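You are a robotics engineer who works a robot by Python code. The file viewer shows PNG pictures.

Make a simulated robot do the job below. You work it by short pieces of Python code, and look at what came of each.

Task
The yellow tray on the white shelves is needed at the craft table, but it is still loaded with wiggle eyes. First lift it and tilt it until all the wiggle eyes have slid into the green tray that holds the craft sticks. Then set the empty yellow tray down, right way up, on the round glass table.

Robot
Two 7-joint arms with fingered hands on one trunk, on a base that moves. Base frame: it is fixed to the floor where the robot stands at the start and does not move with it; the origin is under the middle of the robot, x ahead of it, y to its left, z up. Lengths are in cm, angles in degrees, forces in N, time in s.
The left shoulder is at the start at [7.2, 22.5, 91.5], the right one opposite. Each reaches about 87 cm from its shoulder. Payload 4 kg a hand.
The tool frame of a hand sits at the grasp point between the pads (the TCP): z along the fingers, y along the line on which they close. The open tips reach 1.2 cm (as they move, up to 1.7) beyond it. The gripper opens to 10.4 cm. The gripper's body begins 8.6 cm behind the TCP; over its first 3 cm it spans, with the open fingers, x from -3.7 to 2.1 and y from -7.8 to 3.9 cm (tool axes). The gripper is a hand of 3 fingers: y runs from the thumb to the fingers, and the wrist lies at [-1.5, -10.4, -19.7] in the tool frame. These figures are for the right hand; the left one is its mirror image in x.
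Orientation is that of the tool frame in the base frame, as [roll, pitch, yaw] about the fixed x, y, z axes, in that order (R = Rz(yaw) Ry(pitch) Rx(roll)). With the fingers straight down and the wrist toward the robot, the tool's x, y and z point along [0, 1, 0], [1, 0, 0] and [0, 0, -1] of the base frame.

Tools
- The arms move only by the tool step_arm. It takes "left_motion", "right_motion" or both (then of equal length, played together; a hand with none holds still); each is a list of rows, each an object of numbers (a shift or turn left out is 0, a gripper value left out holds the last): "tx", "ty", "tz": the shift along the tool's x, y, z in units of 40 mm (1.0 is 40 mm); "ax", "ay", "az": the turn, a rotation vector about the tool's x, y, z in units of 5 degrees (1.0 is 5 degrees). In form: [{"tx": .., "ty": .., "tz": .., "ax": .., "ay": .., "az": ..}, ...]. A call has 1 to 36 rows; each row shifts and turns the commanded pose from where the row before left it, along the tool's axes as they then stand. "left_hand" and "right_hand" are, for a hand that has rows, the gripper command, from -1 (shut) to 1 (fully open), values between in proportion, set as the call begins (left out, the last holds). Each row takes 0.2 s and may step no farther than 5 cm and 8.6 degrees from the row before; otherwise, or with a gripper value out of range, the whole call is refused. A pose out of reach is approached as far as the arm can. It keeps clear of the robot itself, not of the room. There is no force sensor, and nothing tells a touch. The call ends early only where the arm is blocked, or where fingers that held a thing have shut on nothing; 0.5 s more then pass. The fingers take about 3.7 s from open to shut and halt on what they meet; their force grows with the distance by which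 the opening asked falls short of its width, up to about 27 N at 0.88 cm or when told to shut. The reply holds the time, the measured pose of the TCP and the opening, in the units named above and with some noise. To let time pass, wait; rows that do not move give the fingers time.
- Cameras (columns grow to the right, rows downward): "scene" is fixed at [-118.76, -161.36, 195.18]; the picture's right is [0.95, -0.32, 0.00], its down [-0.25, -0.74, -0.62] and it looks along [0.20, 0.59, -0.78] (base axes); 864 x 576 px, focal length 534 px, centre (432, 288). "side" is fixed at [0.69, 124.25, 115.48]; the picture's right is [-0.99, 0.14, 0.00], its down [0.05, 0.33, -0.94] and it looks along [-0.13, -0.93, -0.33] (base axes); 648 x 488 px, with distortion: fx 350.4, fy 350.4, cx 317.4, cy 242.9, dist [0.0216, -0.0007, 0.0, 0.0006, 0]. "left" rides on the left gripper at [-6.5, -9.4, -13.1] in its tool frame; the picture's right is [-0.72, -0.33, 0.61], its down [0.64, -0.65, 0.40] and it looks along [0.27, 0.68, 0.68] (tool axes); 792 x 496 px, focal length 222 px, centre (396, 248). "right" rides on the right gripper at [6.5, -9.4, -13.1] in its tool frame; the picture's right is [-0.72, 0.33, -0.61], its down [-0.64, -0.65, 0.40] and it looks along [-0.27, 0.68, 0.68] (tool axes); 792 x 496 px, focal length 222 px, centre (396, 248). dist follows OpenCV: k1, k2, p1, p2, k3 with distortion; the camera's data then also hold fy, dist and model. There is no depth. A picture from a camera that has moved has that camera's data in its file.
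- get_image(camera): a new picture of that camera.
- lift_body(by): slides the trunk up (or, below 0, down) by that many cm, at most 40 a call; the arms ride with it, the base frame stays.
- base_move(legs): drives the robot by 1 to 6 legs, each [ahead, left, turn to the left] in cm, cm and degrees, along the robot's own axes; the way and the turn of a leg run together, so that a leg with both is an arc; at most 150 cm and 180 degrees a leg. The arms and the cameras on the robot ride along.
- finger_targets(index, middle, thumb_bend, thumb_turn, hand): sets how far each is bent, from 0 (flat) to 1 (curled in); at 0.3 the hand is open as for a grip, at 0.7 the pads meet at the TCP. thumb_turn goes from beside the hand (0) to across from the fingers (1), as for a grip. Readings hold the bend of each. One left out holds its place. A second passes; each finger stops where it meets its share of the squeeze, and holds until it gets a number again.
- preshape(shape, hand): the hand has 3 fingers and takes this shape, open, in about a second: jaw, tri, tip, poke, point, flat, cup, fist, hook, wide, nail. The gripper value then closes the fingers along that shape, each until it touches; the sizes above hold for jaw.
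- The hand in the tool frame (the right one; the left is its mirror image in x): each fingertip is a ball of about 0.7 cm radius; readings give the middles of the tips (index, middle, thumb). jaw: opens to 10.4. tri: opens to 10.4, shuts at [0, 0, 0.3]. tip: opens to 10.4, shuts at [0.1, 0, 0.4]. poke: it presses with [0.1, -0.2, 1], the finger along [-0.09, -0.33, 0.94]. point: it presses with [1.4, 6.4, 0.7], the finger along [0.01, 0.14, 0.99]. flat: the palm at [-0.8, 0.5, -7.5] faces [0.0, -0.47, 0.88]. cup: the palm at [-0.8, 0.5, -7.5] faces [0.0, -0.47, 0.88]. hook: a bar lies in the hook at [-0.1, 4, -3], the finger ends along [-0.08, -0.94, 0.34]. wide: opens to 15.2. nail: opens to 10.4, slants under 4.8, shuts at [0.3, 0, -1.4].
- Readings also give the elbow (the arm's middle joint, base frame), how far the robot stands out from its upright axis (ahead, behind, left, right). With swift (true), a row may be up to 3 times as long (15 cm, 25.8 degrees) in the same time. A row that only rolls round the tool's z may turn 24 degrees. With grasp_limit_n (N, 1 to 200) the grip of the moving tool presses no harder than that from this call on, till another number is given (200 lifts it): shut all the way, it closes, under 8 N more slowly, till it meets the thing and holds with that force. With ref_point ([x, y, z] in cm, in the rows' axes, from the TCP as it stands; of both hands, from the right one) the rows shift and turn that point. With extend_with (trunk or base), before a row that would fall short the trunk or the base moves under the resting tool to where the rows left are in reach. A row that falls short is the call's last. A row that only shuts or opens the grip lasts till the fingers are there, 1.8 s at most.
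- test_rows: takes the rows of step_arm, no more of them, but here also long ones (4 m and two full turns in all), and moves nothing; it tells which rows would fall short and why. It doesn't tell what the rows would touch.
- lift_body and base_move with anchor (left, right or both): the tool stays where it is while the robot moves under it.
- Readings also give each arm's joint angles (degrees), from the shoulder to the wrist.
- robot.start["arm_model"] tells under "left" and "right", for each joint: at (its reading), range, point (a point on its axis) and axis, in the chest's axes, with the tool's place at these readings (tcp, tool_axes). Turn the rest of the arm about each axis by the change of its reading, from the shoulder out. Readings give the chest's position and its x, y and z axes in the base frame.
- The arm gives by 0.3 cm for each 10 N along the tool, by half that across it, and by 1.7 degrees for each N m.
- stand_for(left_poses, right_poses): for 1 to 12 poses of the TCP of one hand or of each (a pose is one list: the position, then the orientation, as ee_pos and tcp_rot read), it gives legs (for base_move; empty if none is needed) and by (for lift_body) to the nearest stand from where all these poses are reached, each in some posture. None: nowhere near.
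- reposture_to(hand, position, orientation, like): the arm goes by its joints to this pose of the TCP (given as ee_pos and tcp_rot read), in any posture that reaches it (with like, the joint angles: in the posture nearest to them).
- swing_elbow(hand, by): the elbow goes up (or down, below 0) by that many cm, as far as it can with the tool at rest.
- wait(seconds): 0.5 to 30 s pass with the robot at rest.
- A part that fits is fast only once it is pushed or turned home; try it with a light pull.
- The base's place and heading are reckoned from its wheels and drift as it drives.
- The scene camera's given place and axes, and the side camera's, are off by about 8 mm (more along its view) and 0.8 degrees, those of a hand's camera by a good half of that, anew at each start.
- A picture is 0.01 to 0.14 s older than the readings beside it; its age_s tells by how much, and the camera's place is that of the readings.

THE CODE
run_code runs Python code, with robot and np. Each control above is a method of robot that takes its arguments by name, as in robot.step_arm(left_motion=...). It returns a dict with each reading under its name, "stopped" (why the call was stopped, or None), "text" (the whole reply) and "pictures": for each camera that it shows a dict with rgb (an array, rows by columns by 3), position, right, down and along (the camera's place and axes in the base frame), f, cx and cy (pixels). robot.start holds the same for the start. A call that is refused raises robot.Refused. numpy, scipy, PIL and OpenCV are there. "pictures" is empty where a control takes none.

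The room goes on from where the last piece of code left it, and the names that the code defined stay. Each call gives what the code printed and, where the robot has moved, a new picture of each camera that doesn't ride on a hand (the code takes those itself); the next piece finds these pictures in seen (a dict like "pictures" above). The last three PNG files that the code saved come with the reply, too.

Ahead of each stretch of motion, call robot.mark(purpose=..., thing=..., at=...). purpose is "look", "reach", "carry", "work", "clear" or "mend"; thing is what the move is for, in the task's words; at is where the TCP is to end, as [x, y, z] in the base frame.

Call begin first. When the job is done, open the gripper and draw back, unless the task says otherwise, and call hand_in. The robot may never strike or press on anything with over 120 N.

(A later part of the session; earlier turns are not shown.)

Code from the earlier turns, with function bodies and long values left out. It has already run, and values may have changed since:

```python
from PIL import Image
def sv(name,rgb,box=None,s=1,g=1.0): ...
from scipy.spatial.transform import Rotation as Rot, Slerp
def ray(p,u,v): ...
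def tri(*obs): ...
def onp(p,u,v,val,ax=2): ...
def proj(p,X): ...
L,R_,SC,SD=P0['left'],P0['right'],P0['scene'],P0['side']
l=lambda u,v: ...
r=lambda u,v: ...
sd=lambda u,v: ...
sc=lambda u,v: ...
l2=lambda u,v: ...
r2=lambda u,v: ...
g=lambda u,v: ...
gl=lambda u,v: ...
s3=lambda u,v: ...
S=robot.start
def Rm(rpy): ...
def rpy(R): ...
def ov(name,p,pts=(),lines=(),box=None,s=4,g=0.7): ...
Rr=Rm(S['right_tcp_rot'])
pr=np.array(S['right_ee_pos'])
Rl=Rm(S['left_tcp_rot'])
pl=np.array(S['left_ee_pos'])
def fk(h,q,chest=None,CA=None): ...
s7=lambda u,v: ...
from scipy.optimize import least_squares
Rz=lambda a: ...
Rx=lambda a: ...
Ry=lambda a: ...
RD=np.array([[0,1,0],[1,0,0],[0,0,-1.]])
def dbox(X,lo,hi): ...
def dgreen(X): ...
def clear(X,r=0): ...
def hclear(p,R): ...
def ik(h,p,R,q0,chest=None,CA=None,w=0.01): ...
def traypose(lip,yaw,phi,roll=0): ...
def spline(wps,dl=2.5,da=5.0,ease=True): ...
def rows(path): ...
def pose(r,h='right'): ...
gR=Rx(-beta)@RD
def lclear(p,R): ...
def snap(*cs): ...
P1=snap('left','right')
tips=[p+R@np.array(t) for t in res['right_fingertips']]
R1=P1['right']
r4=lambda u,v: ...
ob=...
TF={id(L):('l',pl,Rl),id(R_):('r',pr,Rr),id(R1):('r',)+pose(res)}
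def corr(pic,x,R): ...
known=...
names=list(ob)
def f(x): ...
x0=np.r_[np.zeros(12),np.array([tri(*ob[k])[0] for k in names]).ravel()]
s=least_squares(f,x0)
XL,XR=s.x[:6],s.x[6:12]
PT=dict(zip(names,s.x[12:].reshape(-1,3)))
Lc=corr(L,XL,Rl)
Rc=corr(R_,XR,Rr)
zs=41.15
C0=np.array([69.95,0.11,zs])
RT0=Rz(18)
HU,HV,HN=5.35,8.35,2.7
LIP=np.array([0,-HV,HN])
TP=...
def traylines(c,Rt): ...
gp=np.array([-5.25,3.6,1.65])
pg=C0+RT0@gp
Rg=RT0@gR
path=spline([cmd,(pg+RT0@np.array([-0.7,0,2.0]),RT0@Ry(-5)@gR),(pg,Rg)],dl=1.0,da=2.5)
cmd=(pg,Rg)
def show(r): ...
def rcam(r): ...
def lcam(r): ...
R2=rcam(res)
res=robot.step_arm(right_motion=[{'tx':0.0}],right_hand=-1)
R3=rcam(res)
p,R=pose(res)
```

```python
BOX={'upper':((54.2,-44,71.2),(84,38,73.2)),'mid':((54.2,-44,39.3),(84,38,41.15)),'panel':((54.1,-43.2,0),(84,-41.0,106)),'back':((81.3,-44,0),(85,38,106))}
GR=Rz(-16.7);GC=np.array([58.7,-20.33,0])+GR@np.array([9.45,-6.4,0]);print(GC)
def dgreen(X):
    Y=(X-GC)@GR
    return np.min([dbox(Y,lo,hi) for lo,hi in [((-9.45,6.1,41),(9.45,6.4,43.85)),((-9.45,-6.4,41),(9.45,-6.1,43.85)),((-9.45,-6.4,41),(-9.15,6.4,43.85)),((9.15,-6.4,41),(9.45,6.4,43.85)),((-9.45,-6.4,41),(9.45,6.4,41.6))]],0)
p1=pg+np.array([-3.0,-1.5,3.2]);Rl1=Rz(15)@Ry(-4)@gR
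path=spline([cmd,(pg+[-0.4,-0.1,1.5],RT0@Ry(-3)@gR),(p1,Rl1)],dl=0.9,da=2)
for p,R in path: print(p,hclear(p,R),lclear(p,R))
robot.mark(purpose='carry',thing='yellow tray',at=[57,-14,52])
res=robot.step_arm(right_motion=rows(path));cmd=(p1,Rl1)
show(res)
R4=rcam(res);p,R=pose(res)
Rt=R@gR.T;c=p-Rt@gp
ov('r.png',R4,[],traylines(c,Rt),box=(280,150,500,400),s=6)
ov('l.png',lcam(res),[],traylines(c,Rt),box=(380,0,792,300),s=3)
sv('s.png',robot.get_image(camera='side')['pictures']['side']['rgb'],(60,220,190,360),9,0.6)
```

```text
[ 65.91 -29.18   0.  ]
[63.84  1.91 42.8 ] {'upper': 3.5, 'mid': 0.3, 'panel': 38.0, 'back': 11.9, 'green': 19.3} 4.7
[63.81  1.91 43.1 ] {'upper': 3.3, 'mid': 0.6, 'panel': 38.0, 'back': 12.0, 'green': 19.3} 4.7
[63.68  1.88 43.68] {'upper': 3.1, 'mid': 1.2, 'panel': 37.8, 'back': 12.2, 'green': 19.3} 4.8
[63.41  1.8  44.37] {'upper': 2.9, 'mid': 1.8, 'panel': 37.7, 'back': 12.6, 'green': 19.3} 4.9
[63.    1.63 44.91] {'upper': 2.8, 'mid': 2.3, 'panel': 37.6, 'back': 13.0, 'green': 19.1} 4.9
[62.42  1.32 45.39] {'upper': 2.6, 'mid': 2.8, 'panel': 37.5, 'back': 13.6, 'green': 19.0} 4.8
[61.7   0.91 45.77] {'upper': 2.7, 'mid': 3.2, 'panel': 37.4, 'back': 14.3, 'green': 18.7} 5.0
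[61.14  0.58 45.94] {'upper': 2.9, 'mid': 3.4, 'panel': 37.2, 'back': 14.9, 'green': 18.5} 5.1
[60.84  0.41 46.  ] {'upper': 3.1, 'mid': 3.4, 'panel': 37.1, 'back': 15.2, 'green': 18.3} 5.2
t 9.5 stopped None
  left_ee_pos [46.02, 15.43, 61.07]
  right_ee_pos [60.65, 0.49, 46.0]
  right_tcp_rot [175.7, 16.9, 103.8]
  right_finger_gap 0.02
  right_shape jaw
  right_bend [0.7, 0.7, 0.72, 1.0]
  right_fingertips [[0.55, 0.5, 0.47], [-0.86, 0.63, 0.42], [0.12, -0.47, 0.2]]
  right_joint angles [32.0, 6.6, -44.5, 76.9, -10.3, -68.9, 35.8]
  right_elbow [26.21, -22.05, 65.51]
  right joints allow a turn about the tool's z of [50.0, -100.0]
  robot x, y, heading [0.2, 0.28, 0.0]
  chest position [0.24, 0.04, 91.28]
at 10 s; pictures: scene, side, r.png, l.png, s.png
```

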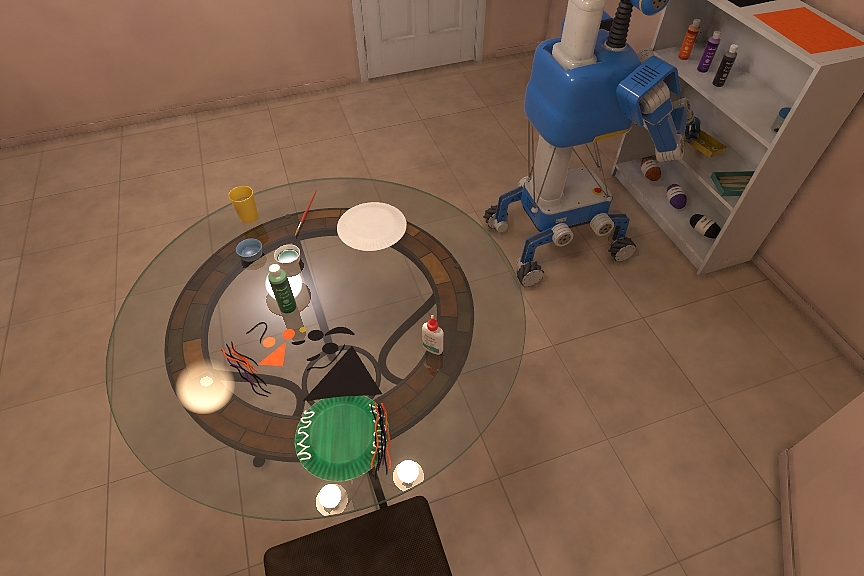

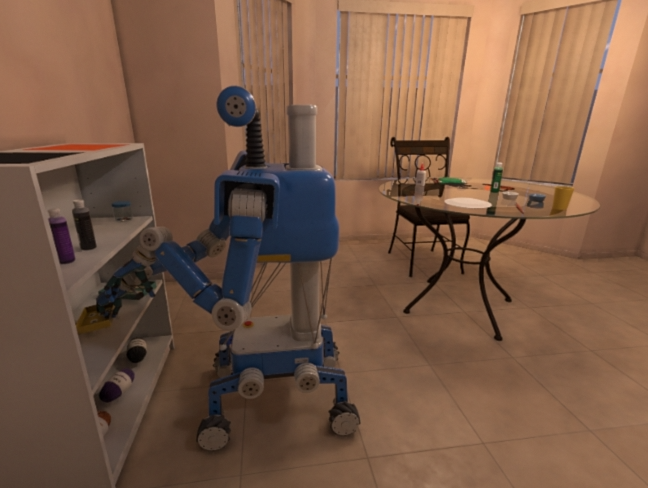

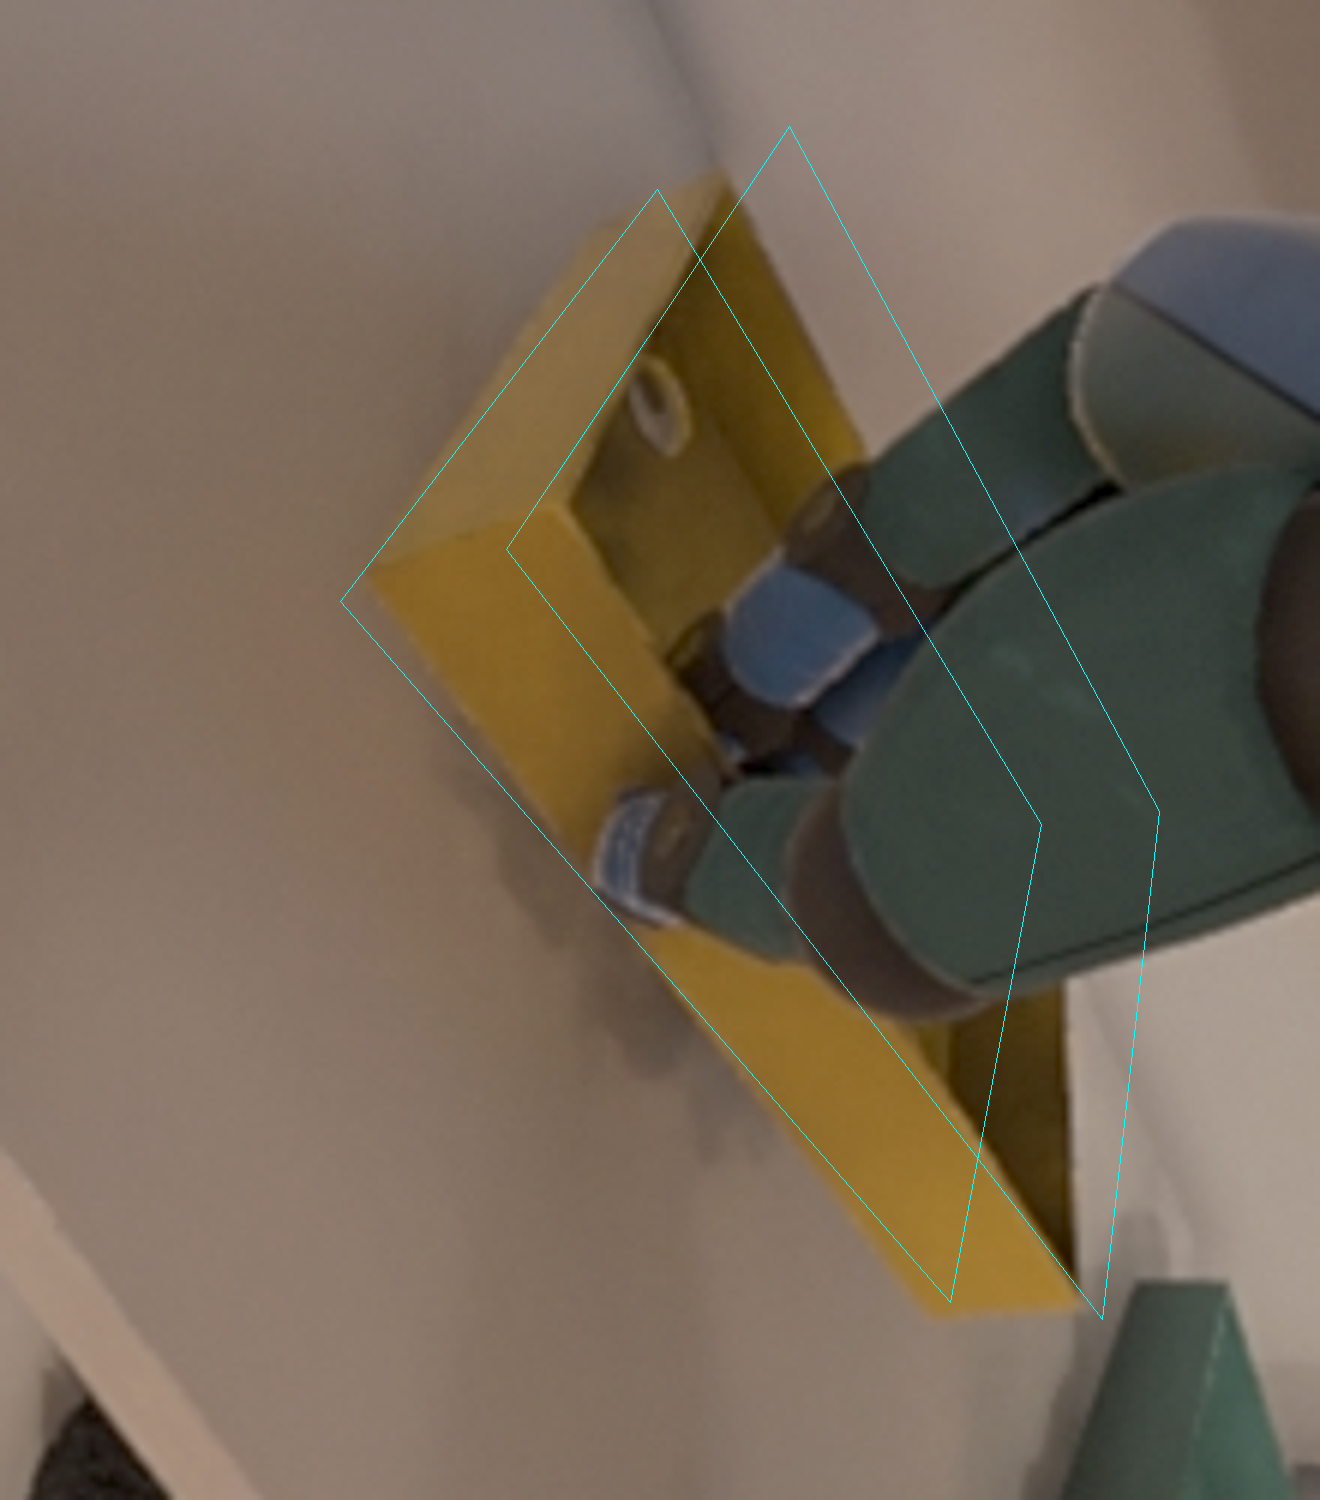

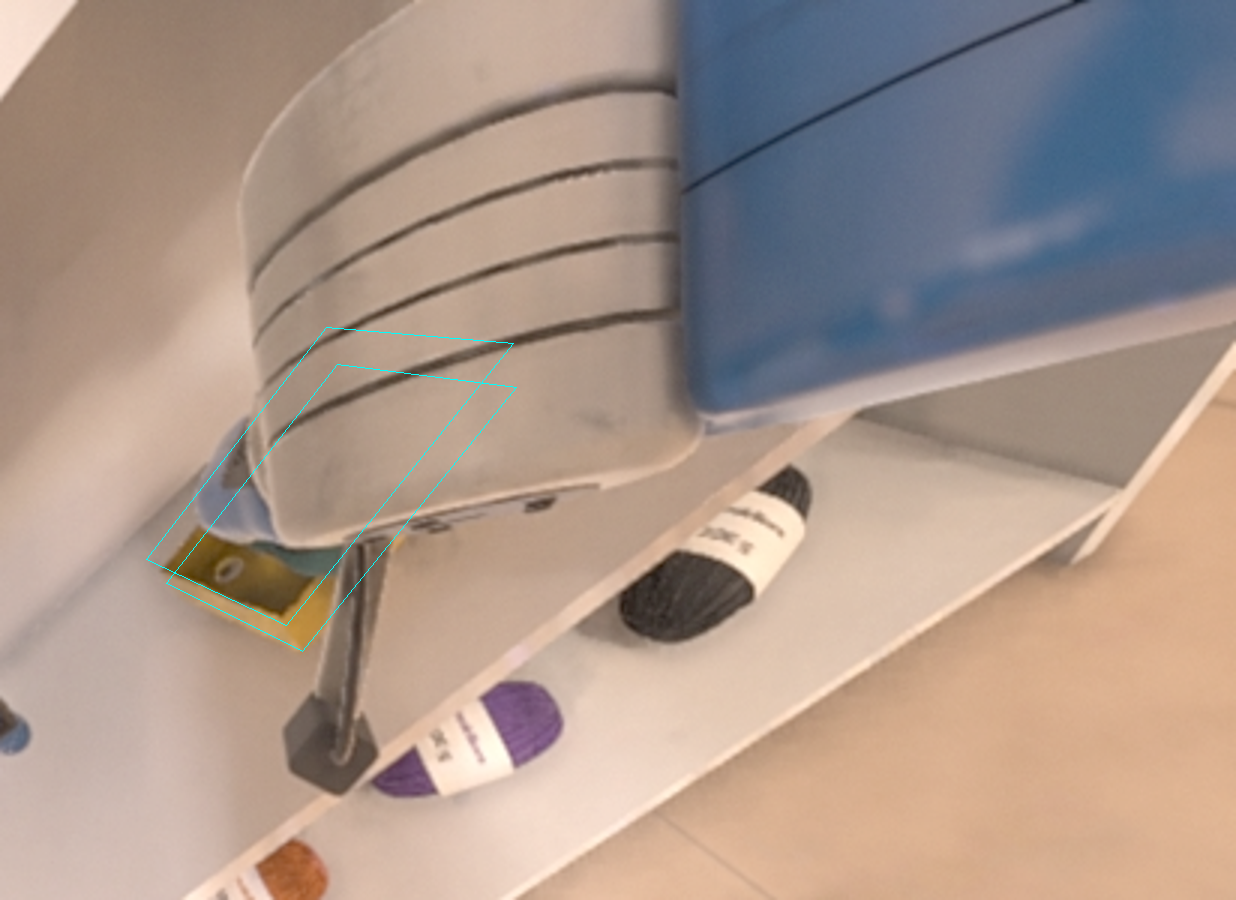

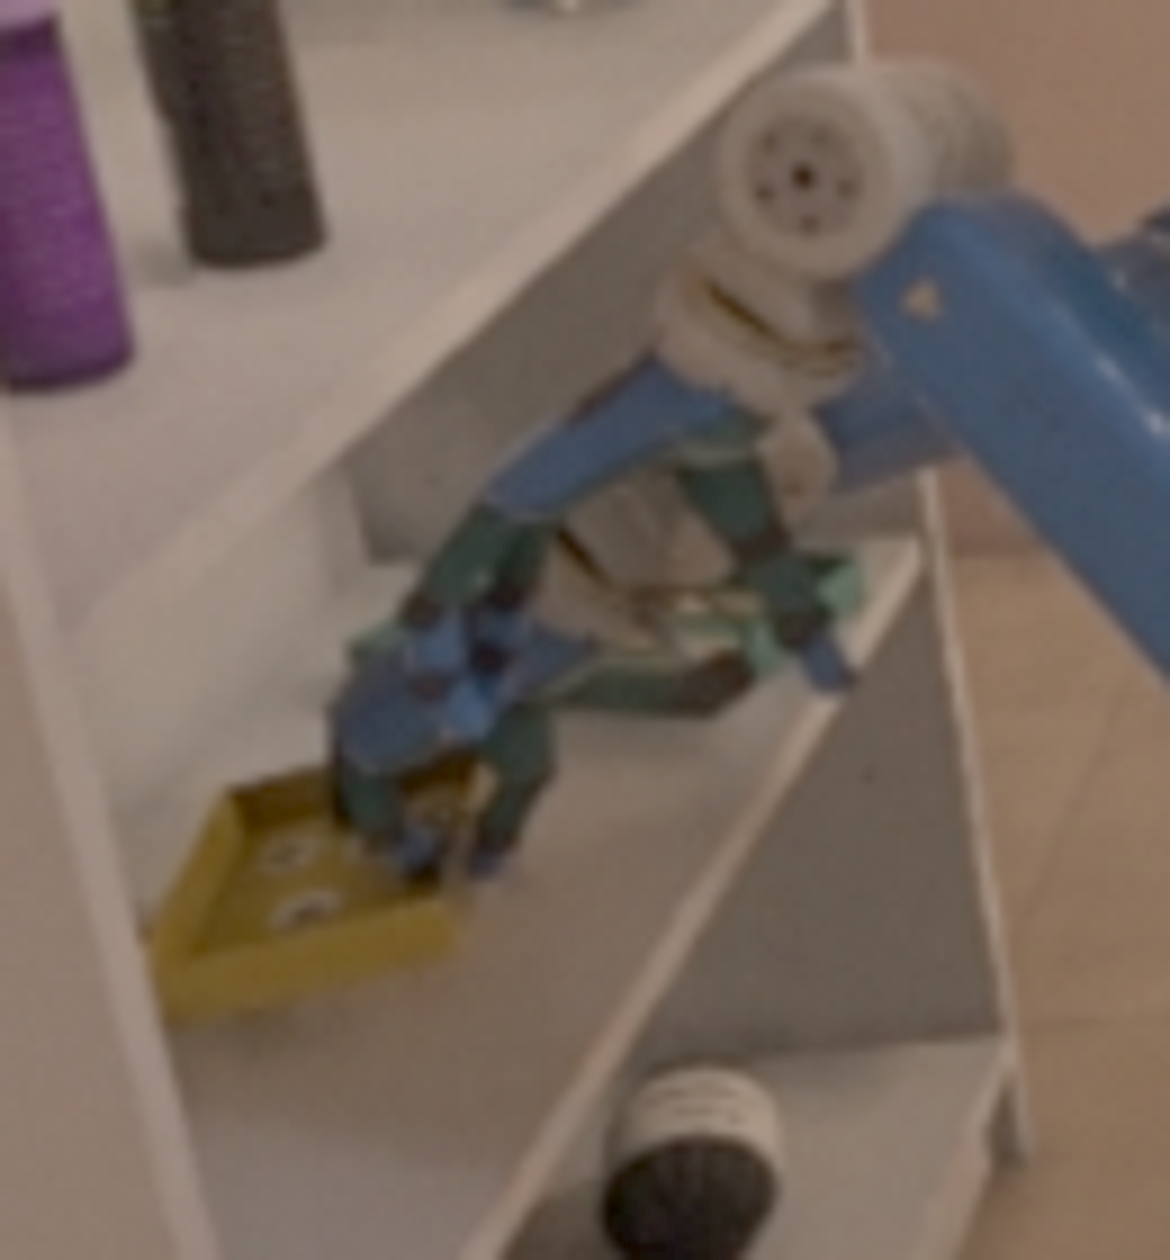

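```python
CORN={'FLt':(-1,1,1),'FLb':(-1,1,0),'BLt':(1,1,1),'BLb':(1,1,0),'FRt':(-1,-1,1),'FRb':(-1,-1,0),'BRt':(1,-1,1),'BRb':(1,-1,0)}
CORN={k:np.array(v)*[HU,HV,HN] for k,v in CORN.items()}
CORN['e1']=RT0.T@(PT['e1']-C0)
def fit(obs,c,Rt):
    def f(x):
        R=Rt@Rot.from_rotvec(np.radians(x[3:])).as_matrix()
        return np.concatenate([proj(pc,c+x[:3]+R@CORN[k])[0]-[u,v] for k,pc,u,v in obs])
    s=least_squares(f,np.zeros(6))
    return c+s.x[:3],Rt@Rot.from_rotvec(np.radians(s.x[3:])).as_matrix(),s.x,np.sqrt((s.fun**2).mean())
z6=lambda pc,d,y0=150:[(k,pc,280+u/6,y0+v/6) for k,(u,v) in d.items()]
print(fit(z6(R2,{'FLt':(520,425),'FLb':(352,480),'BLt':(788,2),'BLb':(652,68),'FRt':(1100,1185),'FRb':(947,1172),'e1':(712,254)},170),C0,RT0)[2:])
c4,Rt4,x,e=fit(z6(R4,{'FLt':(556,500),'FLb':(364,566),'BLt':(722,168),'BLb':(595,228),'FRt':(1080,1305),'FRb':(935,1322),'e1':(659,405)}),c,Rt)
print(x,e,c4,rpy(Rt4),clear(c4+TP@Rt4.T))
print('gp',Rt4.T@(p-c4),'gR',rpy(Rt4.T@R@RD.T))
ov('r.png',R4,[],traylines(c4,Rt4),box=(280,150,500,400),s=6)
```

```text
(array([0.01, 0.13, 0.01, 0.51, 0.62, 0.2 ]), np.float64(0.29231885033565946))
[-0.05 -0.05 -0.94  2.17 10.56 -2.06] 0.5429252694156348 [66.71 -1.65 43.78] [ 2.19  6.49 13.2 ] {'upper': 23.8, 'mid': 1.7, 'panel': 30.0, 'back': 7.2, 'green': 10.3}
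gp [-5.63  3.52  1.46] gR [-19.38 -10.52   2.29]
at 10 s; pictures: r.png
```

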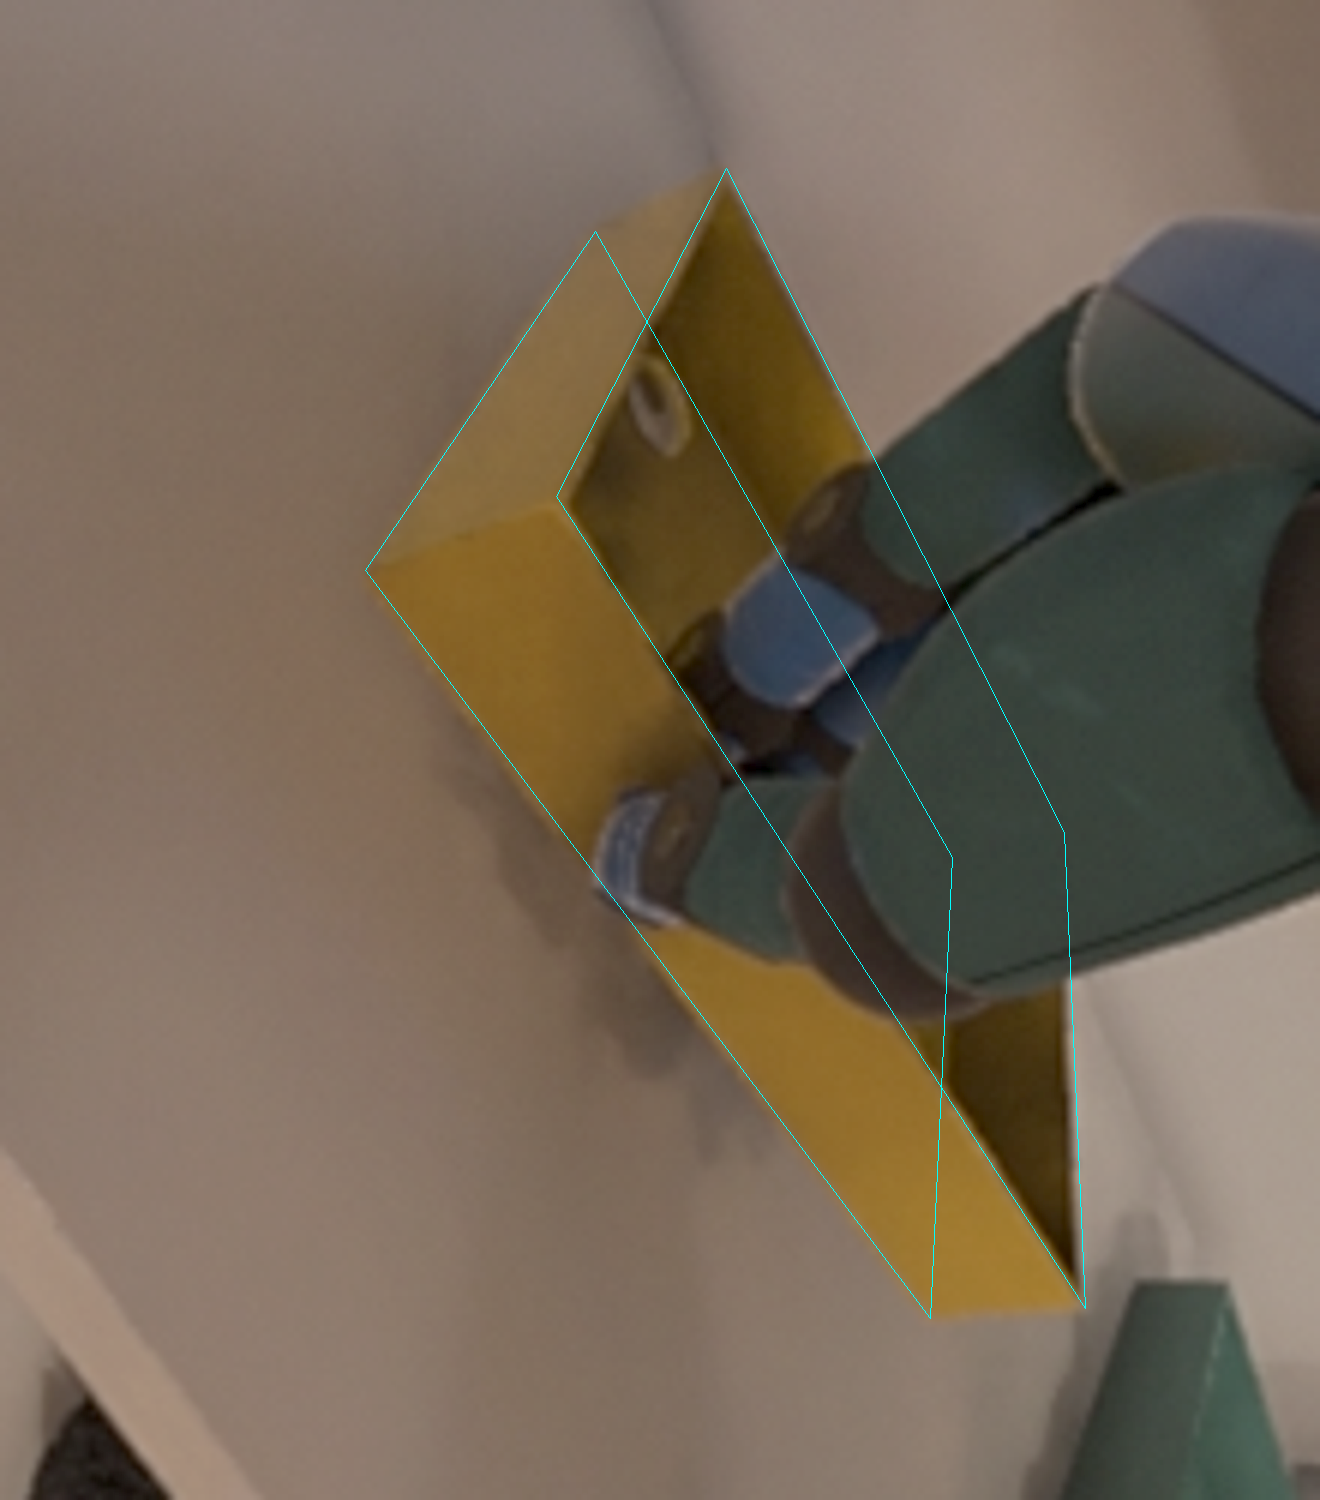

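```python
gp=Rt4.T@(p-c4);gR=Rt4.T@R
def tool(lip,yaw,phi,roll=0):
    c,Rt=traypose(lip,yaw,phi,roll);return c+Rt@gp,Rt@gR
def gpt(a,b,z): return GC+GR@np.array([a,b,z])
def check(path,q=None,every=1):
    q=np.array(res['right_joint angles']) if q is None else q
    for i,(p,R) in enumerate(path):
        if i%every and i!=len(path)-1: continue
        q,e=ik('right',p,R,q);Rt=R@gR.T;c=p-Rt@gp
        print(i,p.round(1),rpy(Rt).round(),'lipG',(GR.T@(c+Rt@LIP-GC)).round(1),q.round(),'H',list(hclear(p,R).values()),'T',list(clear(c+TP@Rt.T).values()))
W1=[cmd,tool((66.3,-16,48),3,3,1),tool(gpt(-1.5,3.8,47.9),-7,14,1),tool(gpt(-1.5,2.6,47.4),-13,35,1),tool(gpt(-0.8,2.4,46.6),-18,58,0)]
W2=[W1[-1],tool(gpt(0,2.3,45.5),-23,78),tool(gpt(0.3,2.3,44.7),-26,95),tool(gpt(0.4,2.3,44.2),-29,110),tool(gpt(0.5,2.5,43.9),-32,128)]
pa=spline(W1,dl=1.6,da=4);pb=spline(W2,dl=1,da=2.5)
print(len(pa),len(pb))
check(pa,every=2);check(pb,every=3)
print(robot.test_rows(right_motion=rows((pa+pb[1:])[::2]+[tool(gpt(0.5,2.8,43.9),-36,142)]))['text'])
```

```text
23 32
0 [60.8  0.4 46. ] [ 2.  7. 13.] lipG [-2.5 19.4 46.1] [ 32.   6. -44.  76. -10. -69.  36.] H [3.1, 3.4, 37.1, 15.2, 18.3] T [23.8, 1.7, 29.9, 7.0, 10.3]
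2 [60.5 -1.1 46.5] [ 2.  5. 10.] lipG [-2.9 17.2 46.8] [ 30.   8. -44.  79. -13. -70.  39.] H [3.6, 3.8, 36.4, 15.8, 17.1] T [23.3, 2.5, 28.2, 8.0, 8.4]
4 [60.  -4.1 47.4] [3. 1. 4.] lipG [-3.4 13.1 47.9] [ 27.  10. -43.  85. -18. -73.  44.] H [4.4, 4.7, 34.3, 16.6, 14.4] T [22.3, 4.0, 25.0, 9.6, 5.2]
6 [60.3 -7.5 48.2] [ 5. -0. -1.] lipG [-3.   9.1 48.4] [ 24.  12. -40.  88. -18. -74.  46.] H [3.9, 5.5, 31.0, 16.3, 11.4] T [21.3, 4.5, 21.3, 9.9, 2.4]
8 [ 61.  -10.9  48.9] [ 9.  0. -5.] lipG [-2.   5.6 48.2] [ 23.  15. -35.  91. -15. -73.  46.] H [2.5, 6.3, 27.2, 15.4, 8.7] T [20.2, 4.3, 17.3, 8.9, 1.7]
10 [ 61.5 -12.9  49.9] [15.  1. -7.] lipG [-1.5  3.6 47.8] [ 21.  17. -31.  94. -10. -72.  47.] H [1.3, 7.4, 24.3, 14.8, 7.7] T [18.9, 4.0, 15.0, 8.2, 1.5]
12 [ 61.8 -13.8  51.2] [ 22.   1. -10.] lipG [-1.5  2.9 47.7] [ 20.  18. -26.  96.  -5. -70.  48.] H [0.7, 8.7, 22.2, 14.5, 8.0] T [17.0, 3.9, 14.1, 7.8, 1.7]
14 [ 62.1 -14.4  52.6] [ 31.   1. -12.] lipG [-1.5  2.7 47.5] [ 18.  18. -22.  99.  -1. -67.  50.] H [0.7, 9.9, 19.8, 14.3, 8.8] T [15.1, 4.0, 13.7, 7.5, 1.9]
16 [ 62.3 -15.3  53.8] [ 39.   1. -14.] lipG [-1.4  2.5 47.3] [ 15.  19. -18. 101.   4. -63.  52.] H [1.2, 10.9, 17.5, 14.3, 9.4] T [13.5, 3.9, 13.4, 7.2, 2.0]
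18 [ 62.5 -16.3  54.8] [ 46.   0. -15.] lipG [-1.2  2.4 47. ] [ 13.  19. -14. 102.   8. -58.  53.] H [1.3, 11.7, 15.2, 14.3, 9.8] T [12.1, 3.9, 13.1, 7.0, 2.0]
20 [ 62.7 -17.3  55.6] [ 54.   0. -17.] lipG [-0.9  2.4 46.7] [ 10.  20. -11. 103.  13. -52.  54.] H [1.5, 12.4, 13.2, 14.4, 10.3] T [10.9, 4.0, 12.8, 7.0, 2.0]
22 [ 62.8 -17.9  56. ] [ 58.   0. -18.] lipG [-0.8  2.4 46.6] [  9.  20. -10. 103.  16. -50.  55.] H [1.5, 12.8, 12.3, 14.5, 10.5] T [10.4, 4.0, 12.7, 6.9, 1.8]
0 [ 62.8 -17.9  56. ] [ 58.   0. -18.] lipG [-0.8  2.4 46.6] [  9.  16.  -6. 103.  16. -51.  50.] H [1.5, 12.8, 12.3, 14.5, 10.5] T [10.4, 4.0, 12.7, 6.9, 1.8]
3 [ 62.8 -18.7  56.3] [ 63.  -0. -19.] lipG [-0.6  2.3 46.4] [  7.  16.  -5. 102.  20. -47.  50.] H [1.7, 13.0, 11.3, 14.6, 10.6] T [10.0, 4.0, 12.5, 7.0, 1.7]
6 [ 62.8 -20.   56.7] [ 70.  -0. -21.] lipG [-0.4  2.3 46. ] [  5.  17.  -3. 101.  26. -41.  51.] H [2.2, 13.4, 10.0, 14.9, 10.8] T [9.5, 3.9, 12.2, 7.2, 1.5]
9 [ 62.8 -21.2  56.9] [ 77.  -0. -23.] lipG [-0.   2.3 45.6] [  3.  17.  -1. 100.  33. -35.  50.] H [2.9, 13.5, 8.9, 15.2, 10.9] T [9.4, 3.8, 12.0, 7.4, 1.3]
12 [ 62.6 -22.5  56.8] [ 84.   0. -24.] lipG [ 0.2  2.3 45.1] [  2.  20.  -2.  97.  42. -27.  49.] H [4.1, 13.5, 7.6, 15.6, 10.8] T [9.5, 3.7, 11.8, 7.9, 1.1]
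15 [ 62.1 -23.8  56.7] [ 92.   0. -25.] lipG [ 0.3  2.3 44.8] [  0.  24.  -5.  94.  55. -17.  46.] H [5.6, 13.4, 6.7, 16.3, 10.7] T [9.6, 3.6, 11.2, 8.5, 1.1]
18 [ 61.6 -25.1  56.5] [ 99.  -0. -27.] lipG [ 0.3  2.3 44.6] [  1.  36. -17.  91.  64.   0.  55.] H [7.4, 12.6, 6.2, 17.0, 10.2] T [9.7, 3.4, 9.2, 8.4, 1.2]
21 [ 61.  -26.3  56.1] [106.   0. -28.] lipG [ 0.4  2.3 44.3] [  3.  42. -27.  88.  62.  15.  69.] H [9.4, 11.5, 5.4, 17.9, 8.8] T [10.1, 3.2, 7.3, 8.4, 1.2]
24 [ 60.3 -27.4  55.5] [113.  -0. -30.] lipG [ 0.4  2.3 44.1] [  4.  43. -32.  83.  59.  26.  79.] H [11.6, 9.9, 4.4, 18.6, 7.4] T [10.7, 3.0, 5.5, 8.4, 1.3]
27 [ 59.7 -28.4  54.8] [121.  -0. -31.] lipG [ 0.5  2.4 44. ] [  6.  42. -35.  77.  57.  36.  87.] H [14.0, 7.9, 3.3, 19.2, 6.0] T [11.5, 2.8, 3.9, 8.4, 1.4]
30 [ 59.1 -29.2  54.1] [127.  -0. -32.] lipG [ 0.5  2.5 43.9] [  7.  40. -37.  71.  55.  44.  94.] H [15.1, 6.2, 2.5, 19.6, 4.8] T [12.4, 2.8, 2.7, 8.5, 1.4]
31 [ 59.  -29.3  54. ] [128.   0. -32.] lipG [ 0.5  2.5 43.9] [  7.  40. -38.  70.  55.  45.  95.] H [15.2, 6.0, 2.5, 19.7, 4.7] T [12.5, 2.7, 2.5, 8.5, 1.4]
every row is in reach
right fingertips at the last pose, as now bent (base frame): [[57.9, -30.7, 52.9], [58.4, -30.1, 51.6], [57.2, -29.9, 52.5]]
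at 10 s; pictures: scene, side
```

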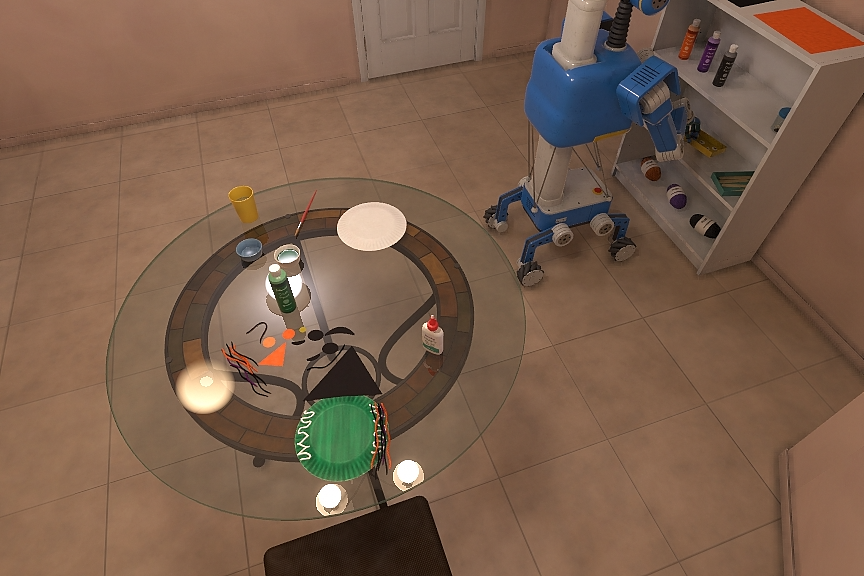

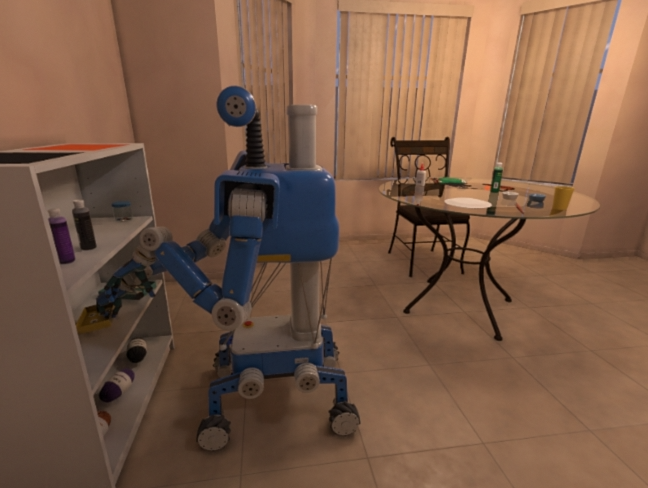

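```python
W1=[cmd,tool((65.6,-16,48),3,3,1),tool(gpt(-2.9,3.8,47.9),-7,14,1),tool(gpt(-2.9,2.6,47.2),-13,35,1),tool(gpt(-1.8,2.4,46.4),-18,58,0)]
pa=spline(W1,dl=1.6,da=3.5)
check(pa,every=3)
robot.mark(purpose='work',thing='yellow tray',at=W1[-1][0].tolist())
res=robot.step_arm(right_motion=rows(pa));cmd=W1[-1]
show(res);print(cmd[0],rpy(cmd[1]))
def look():
    global RC,LC,SDc,SCc,p,R,c,Rt
    RC=rcam(res);LC=lcam(res);p,R=pose(res)
    Rt=R@gR.T;c=p-Rt@gp
    SDc=robot.get_image(camera='side')['pictures']['side'];SCc=robot.get_image(camera='scene')['pictures']['scene']
    ov('r.png',RC,[],traylines(c,Rt),box=(280,150,540,450),s=5,g=0.6)
    ov('l.png',LC,[],traylines(c,Rt),box=(450,0,792,200),s=4)
    a=Image.fromarray(SDc['rgb']).crop((80,230,190,340)).resize((880,880),Image.BICUBIC);b=Image.fromarray(SCc['rgb']).crop((670,105,780,215)).resize((880,880),Image.BICUBIC)
    sv('s.png',np.hstack([np.asarray(a),np.asarray(b)]),g=0.6)
look()
```

```text
0 [60.8  0.4 46. ] [ 2.  7. 13.] lipG [-2.5 19.4 46.1] [ 32.   6. -44.  76. -10. -69.  36.] H [3.1, 3.4, 37.1, 15.2, 18.3] T [23.8, 1.7, 29.9, 7.0, 10.3]
3 [59.7 -2.4 46.9] [2. 3. 7.] lipG [-3.7 15.3 47.3] [ 28.   9. -44.  83. -16. -72.  41.] H [4.5, 4.2, 35.8, 16.7, 15.9] T [22.9, 3.2, 26.8, 9.2, 6.8]
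6 [59.5 -7.  48.1] [ 5.  0. -1.] lipG [-3.9  9.4 48.3] [ 24.  12. -40.  90. -19. -74.  46.] H [4.6, 5.4, 31.6, 17.2, 11.8] T [21.4, 4.5, 21.9, 10.8, 2.5]
9 [ 60.  -11.8  49.4] [12.  1. -6.] lipG [-3.   4.4 48. ] [ 20.  16. -33.  95. -13. -73.  47.] H [3.0, 6.8, 26.0, 16.4, 8.2] T [19.6, 4.2, 16.3, 9.8, 1.5]
12 [ 60.4 -13.2  50.9] [ 21.   1. -10.] lipG [-2.9  2.9 47.6] [ 18.  18. -28.  98.  -7. -71.  48.] H [2.0, 8.4, 23.2, 15.9, 8.0] T [17.4, 3.8, 14.6, 9.2, 1.6]
15 [ 60.7 -14.1  52.6] [ 31.   1. -12.] lipG [-3.   2.7 47.3] [ 15.  18. -22. 102.  -2. -67.  51.] H [2.1, 9.8, 20.4, 15.7, 8.8] T [15.1, 3.8, 14.1, 8.8, 1.5]
18 [ 61.1 -15.2  53.9] [ 41.   1. -14.] lipG [-2.7  2.5 46.9] [ 12.  19. -17. 104.   4. -61.  53.] H [2.1, 11.0, 17.4, 15.6, 9.4] T [13.2, 3.7, 13.7, 8.4, 1.5]
21 [ 61.5 -16.6  55.1] [ 51.   0. -17.] lipG [-2.2  2.4 46.6] [  9.  19. -13. 105.  11. -55.  55.] H [2.1, 12.0, 14.7, 15.5, 9.9] T [11.5, 3.8, 13.2, 8.1, 1.9]
24 [ 61.8 -17.6  55.8] [ 58.   0. -18.] lipG [-1.8  2.4 46.4] [  8.  20. -10. 104.  15. -50.  55.] H [2.3, 12.6, 13.0, 15.4, 10.3] T [10.6, 3.8, 13.0, 7.9, 1.7]
t 14.8 stopped None
  left_ee_pos [46.17, 15.38, 61.32]
  right_ee_pos [61.59, -17.69, 55.82]
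  right_tcp_rot [170.6, -39.1, 70.2]
  right_finger_gap 0.02
  right_shape jaw
  right_bend [0.7, 0.71, 0.72, 1.0]
  right_fingertips [[0.83, 0.57, 0.41], [-1.21, 0.54, 0.35], [0.15, -0.49, 0.28]]
  right_joint angles [7.8, 23.2, -12.5, 105.0, 15.3, -48.9, 59.8]
  right_elbow [14.39, -34.34, 62.64]
  right joints allow a turn about the tool's z of [100.0, -330.0]
  robot x, y, heading [0.2, 0.28, 0.0]
  chest position [0.23, 0.07, 91.32]
[ 61.79 -17.64  55.81] [170.37 -38.94  70.32]
at 15 s; pictures: scene, side, r.png, l.png, s.png
```

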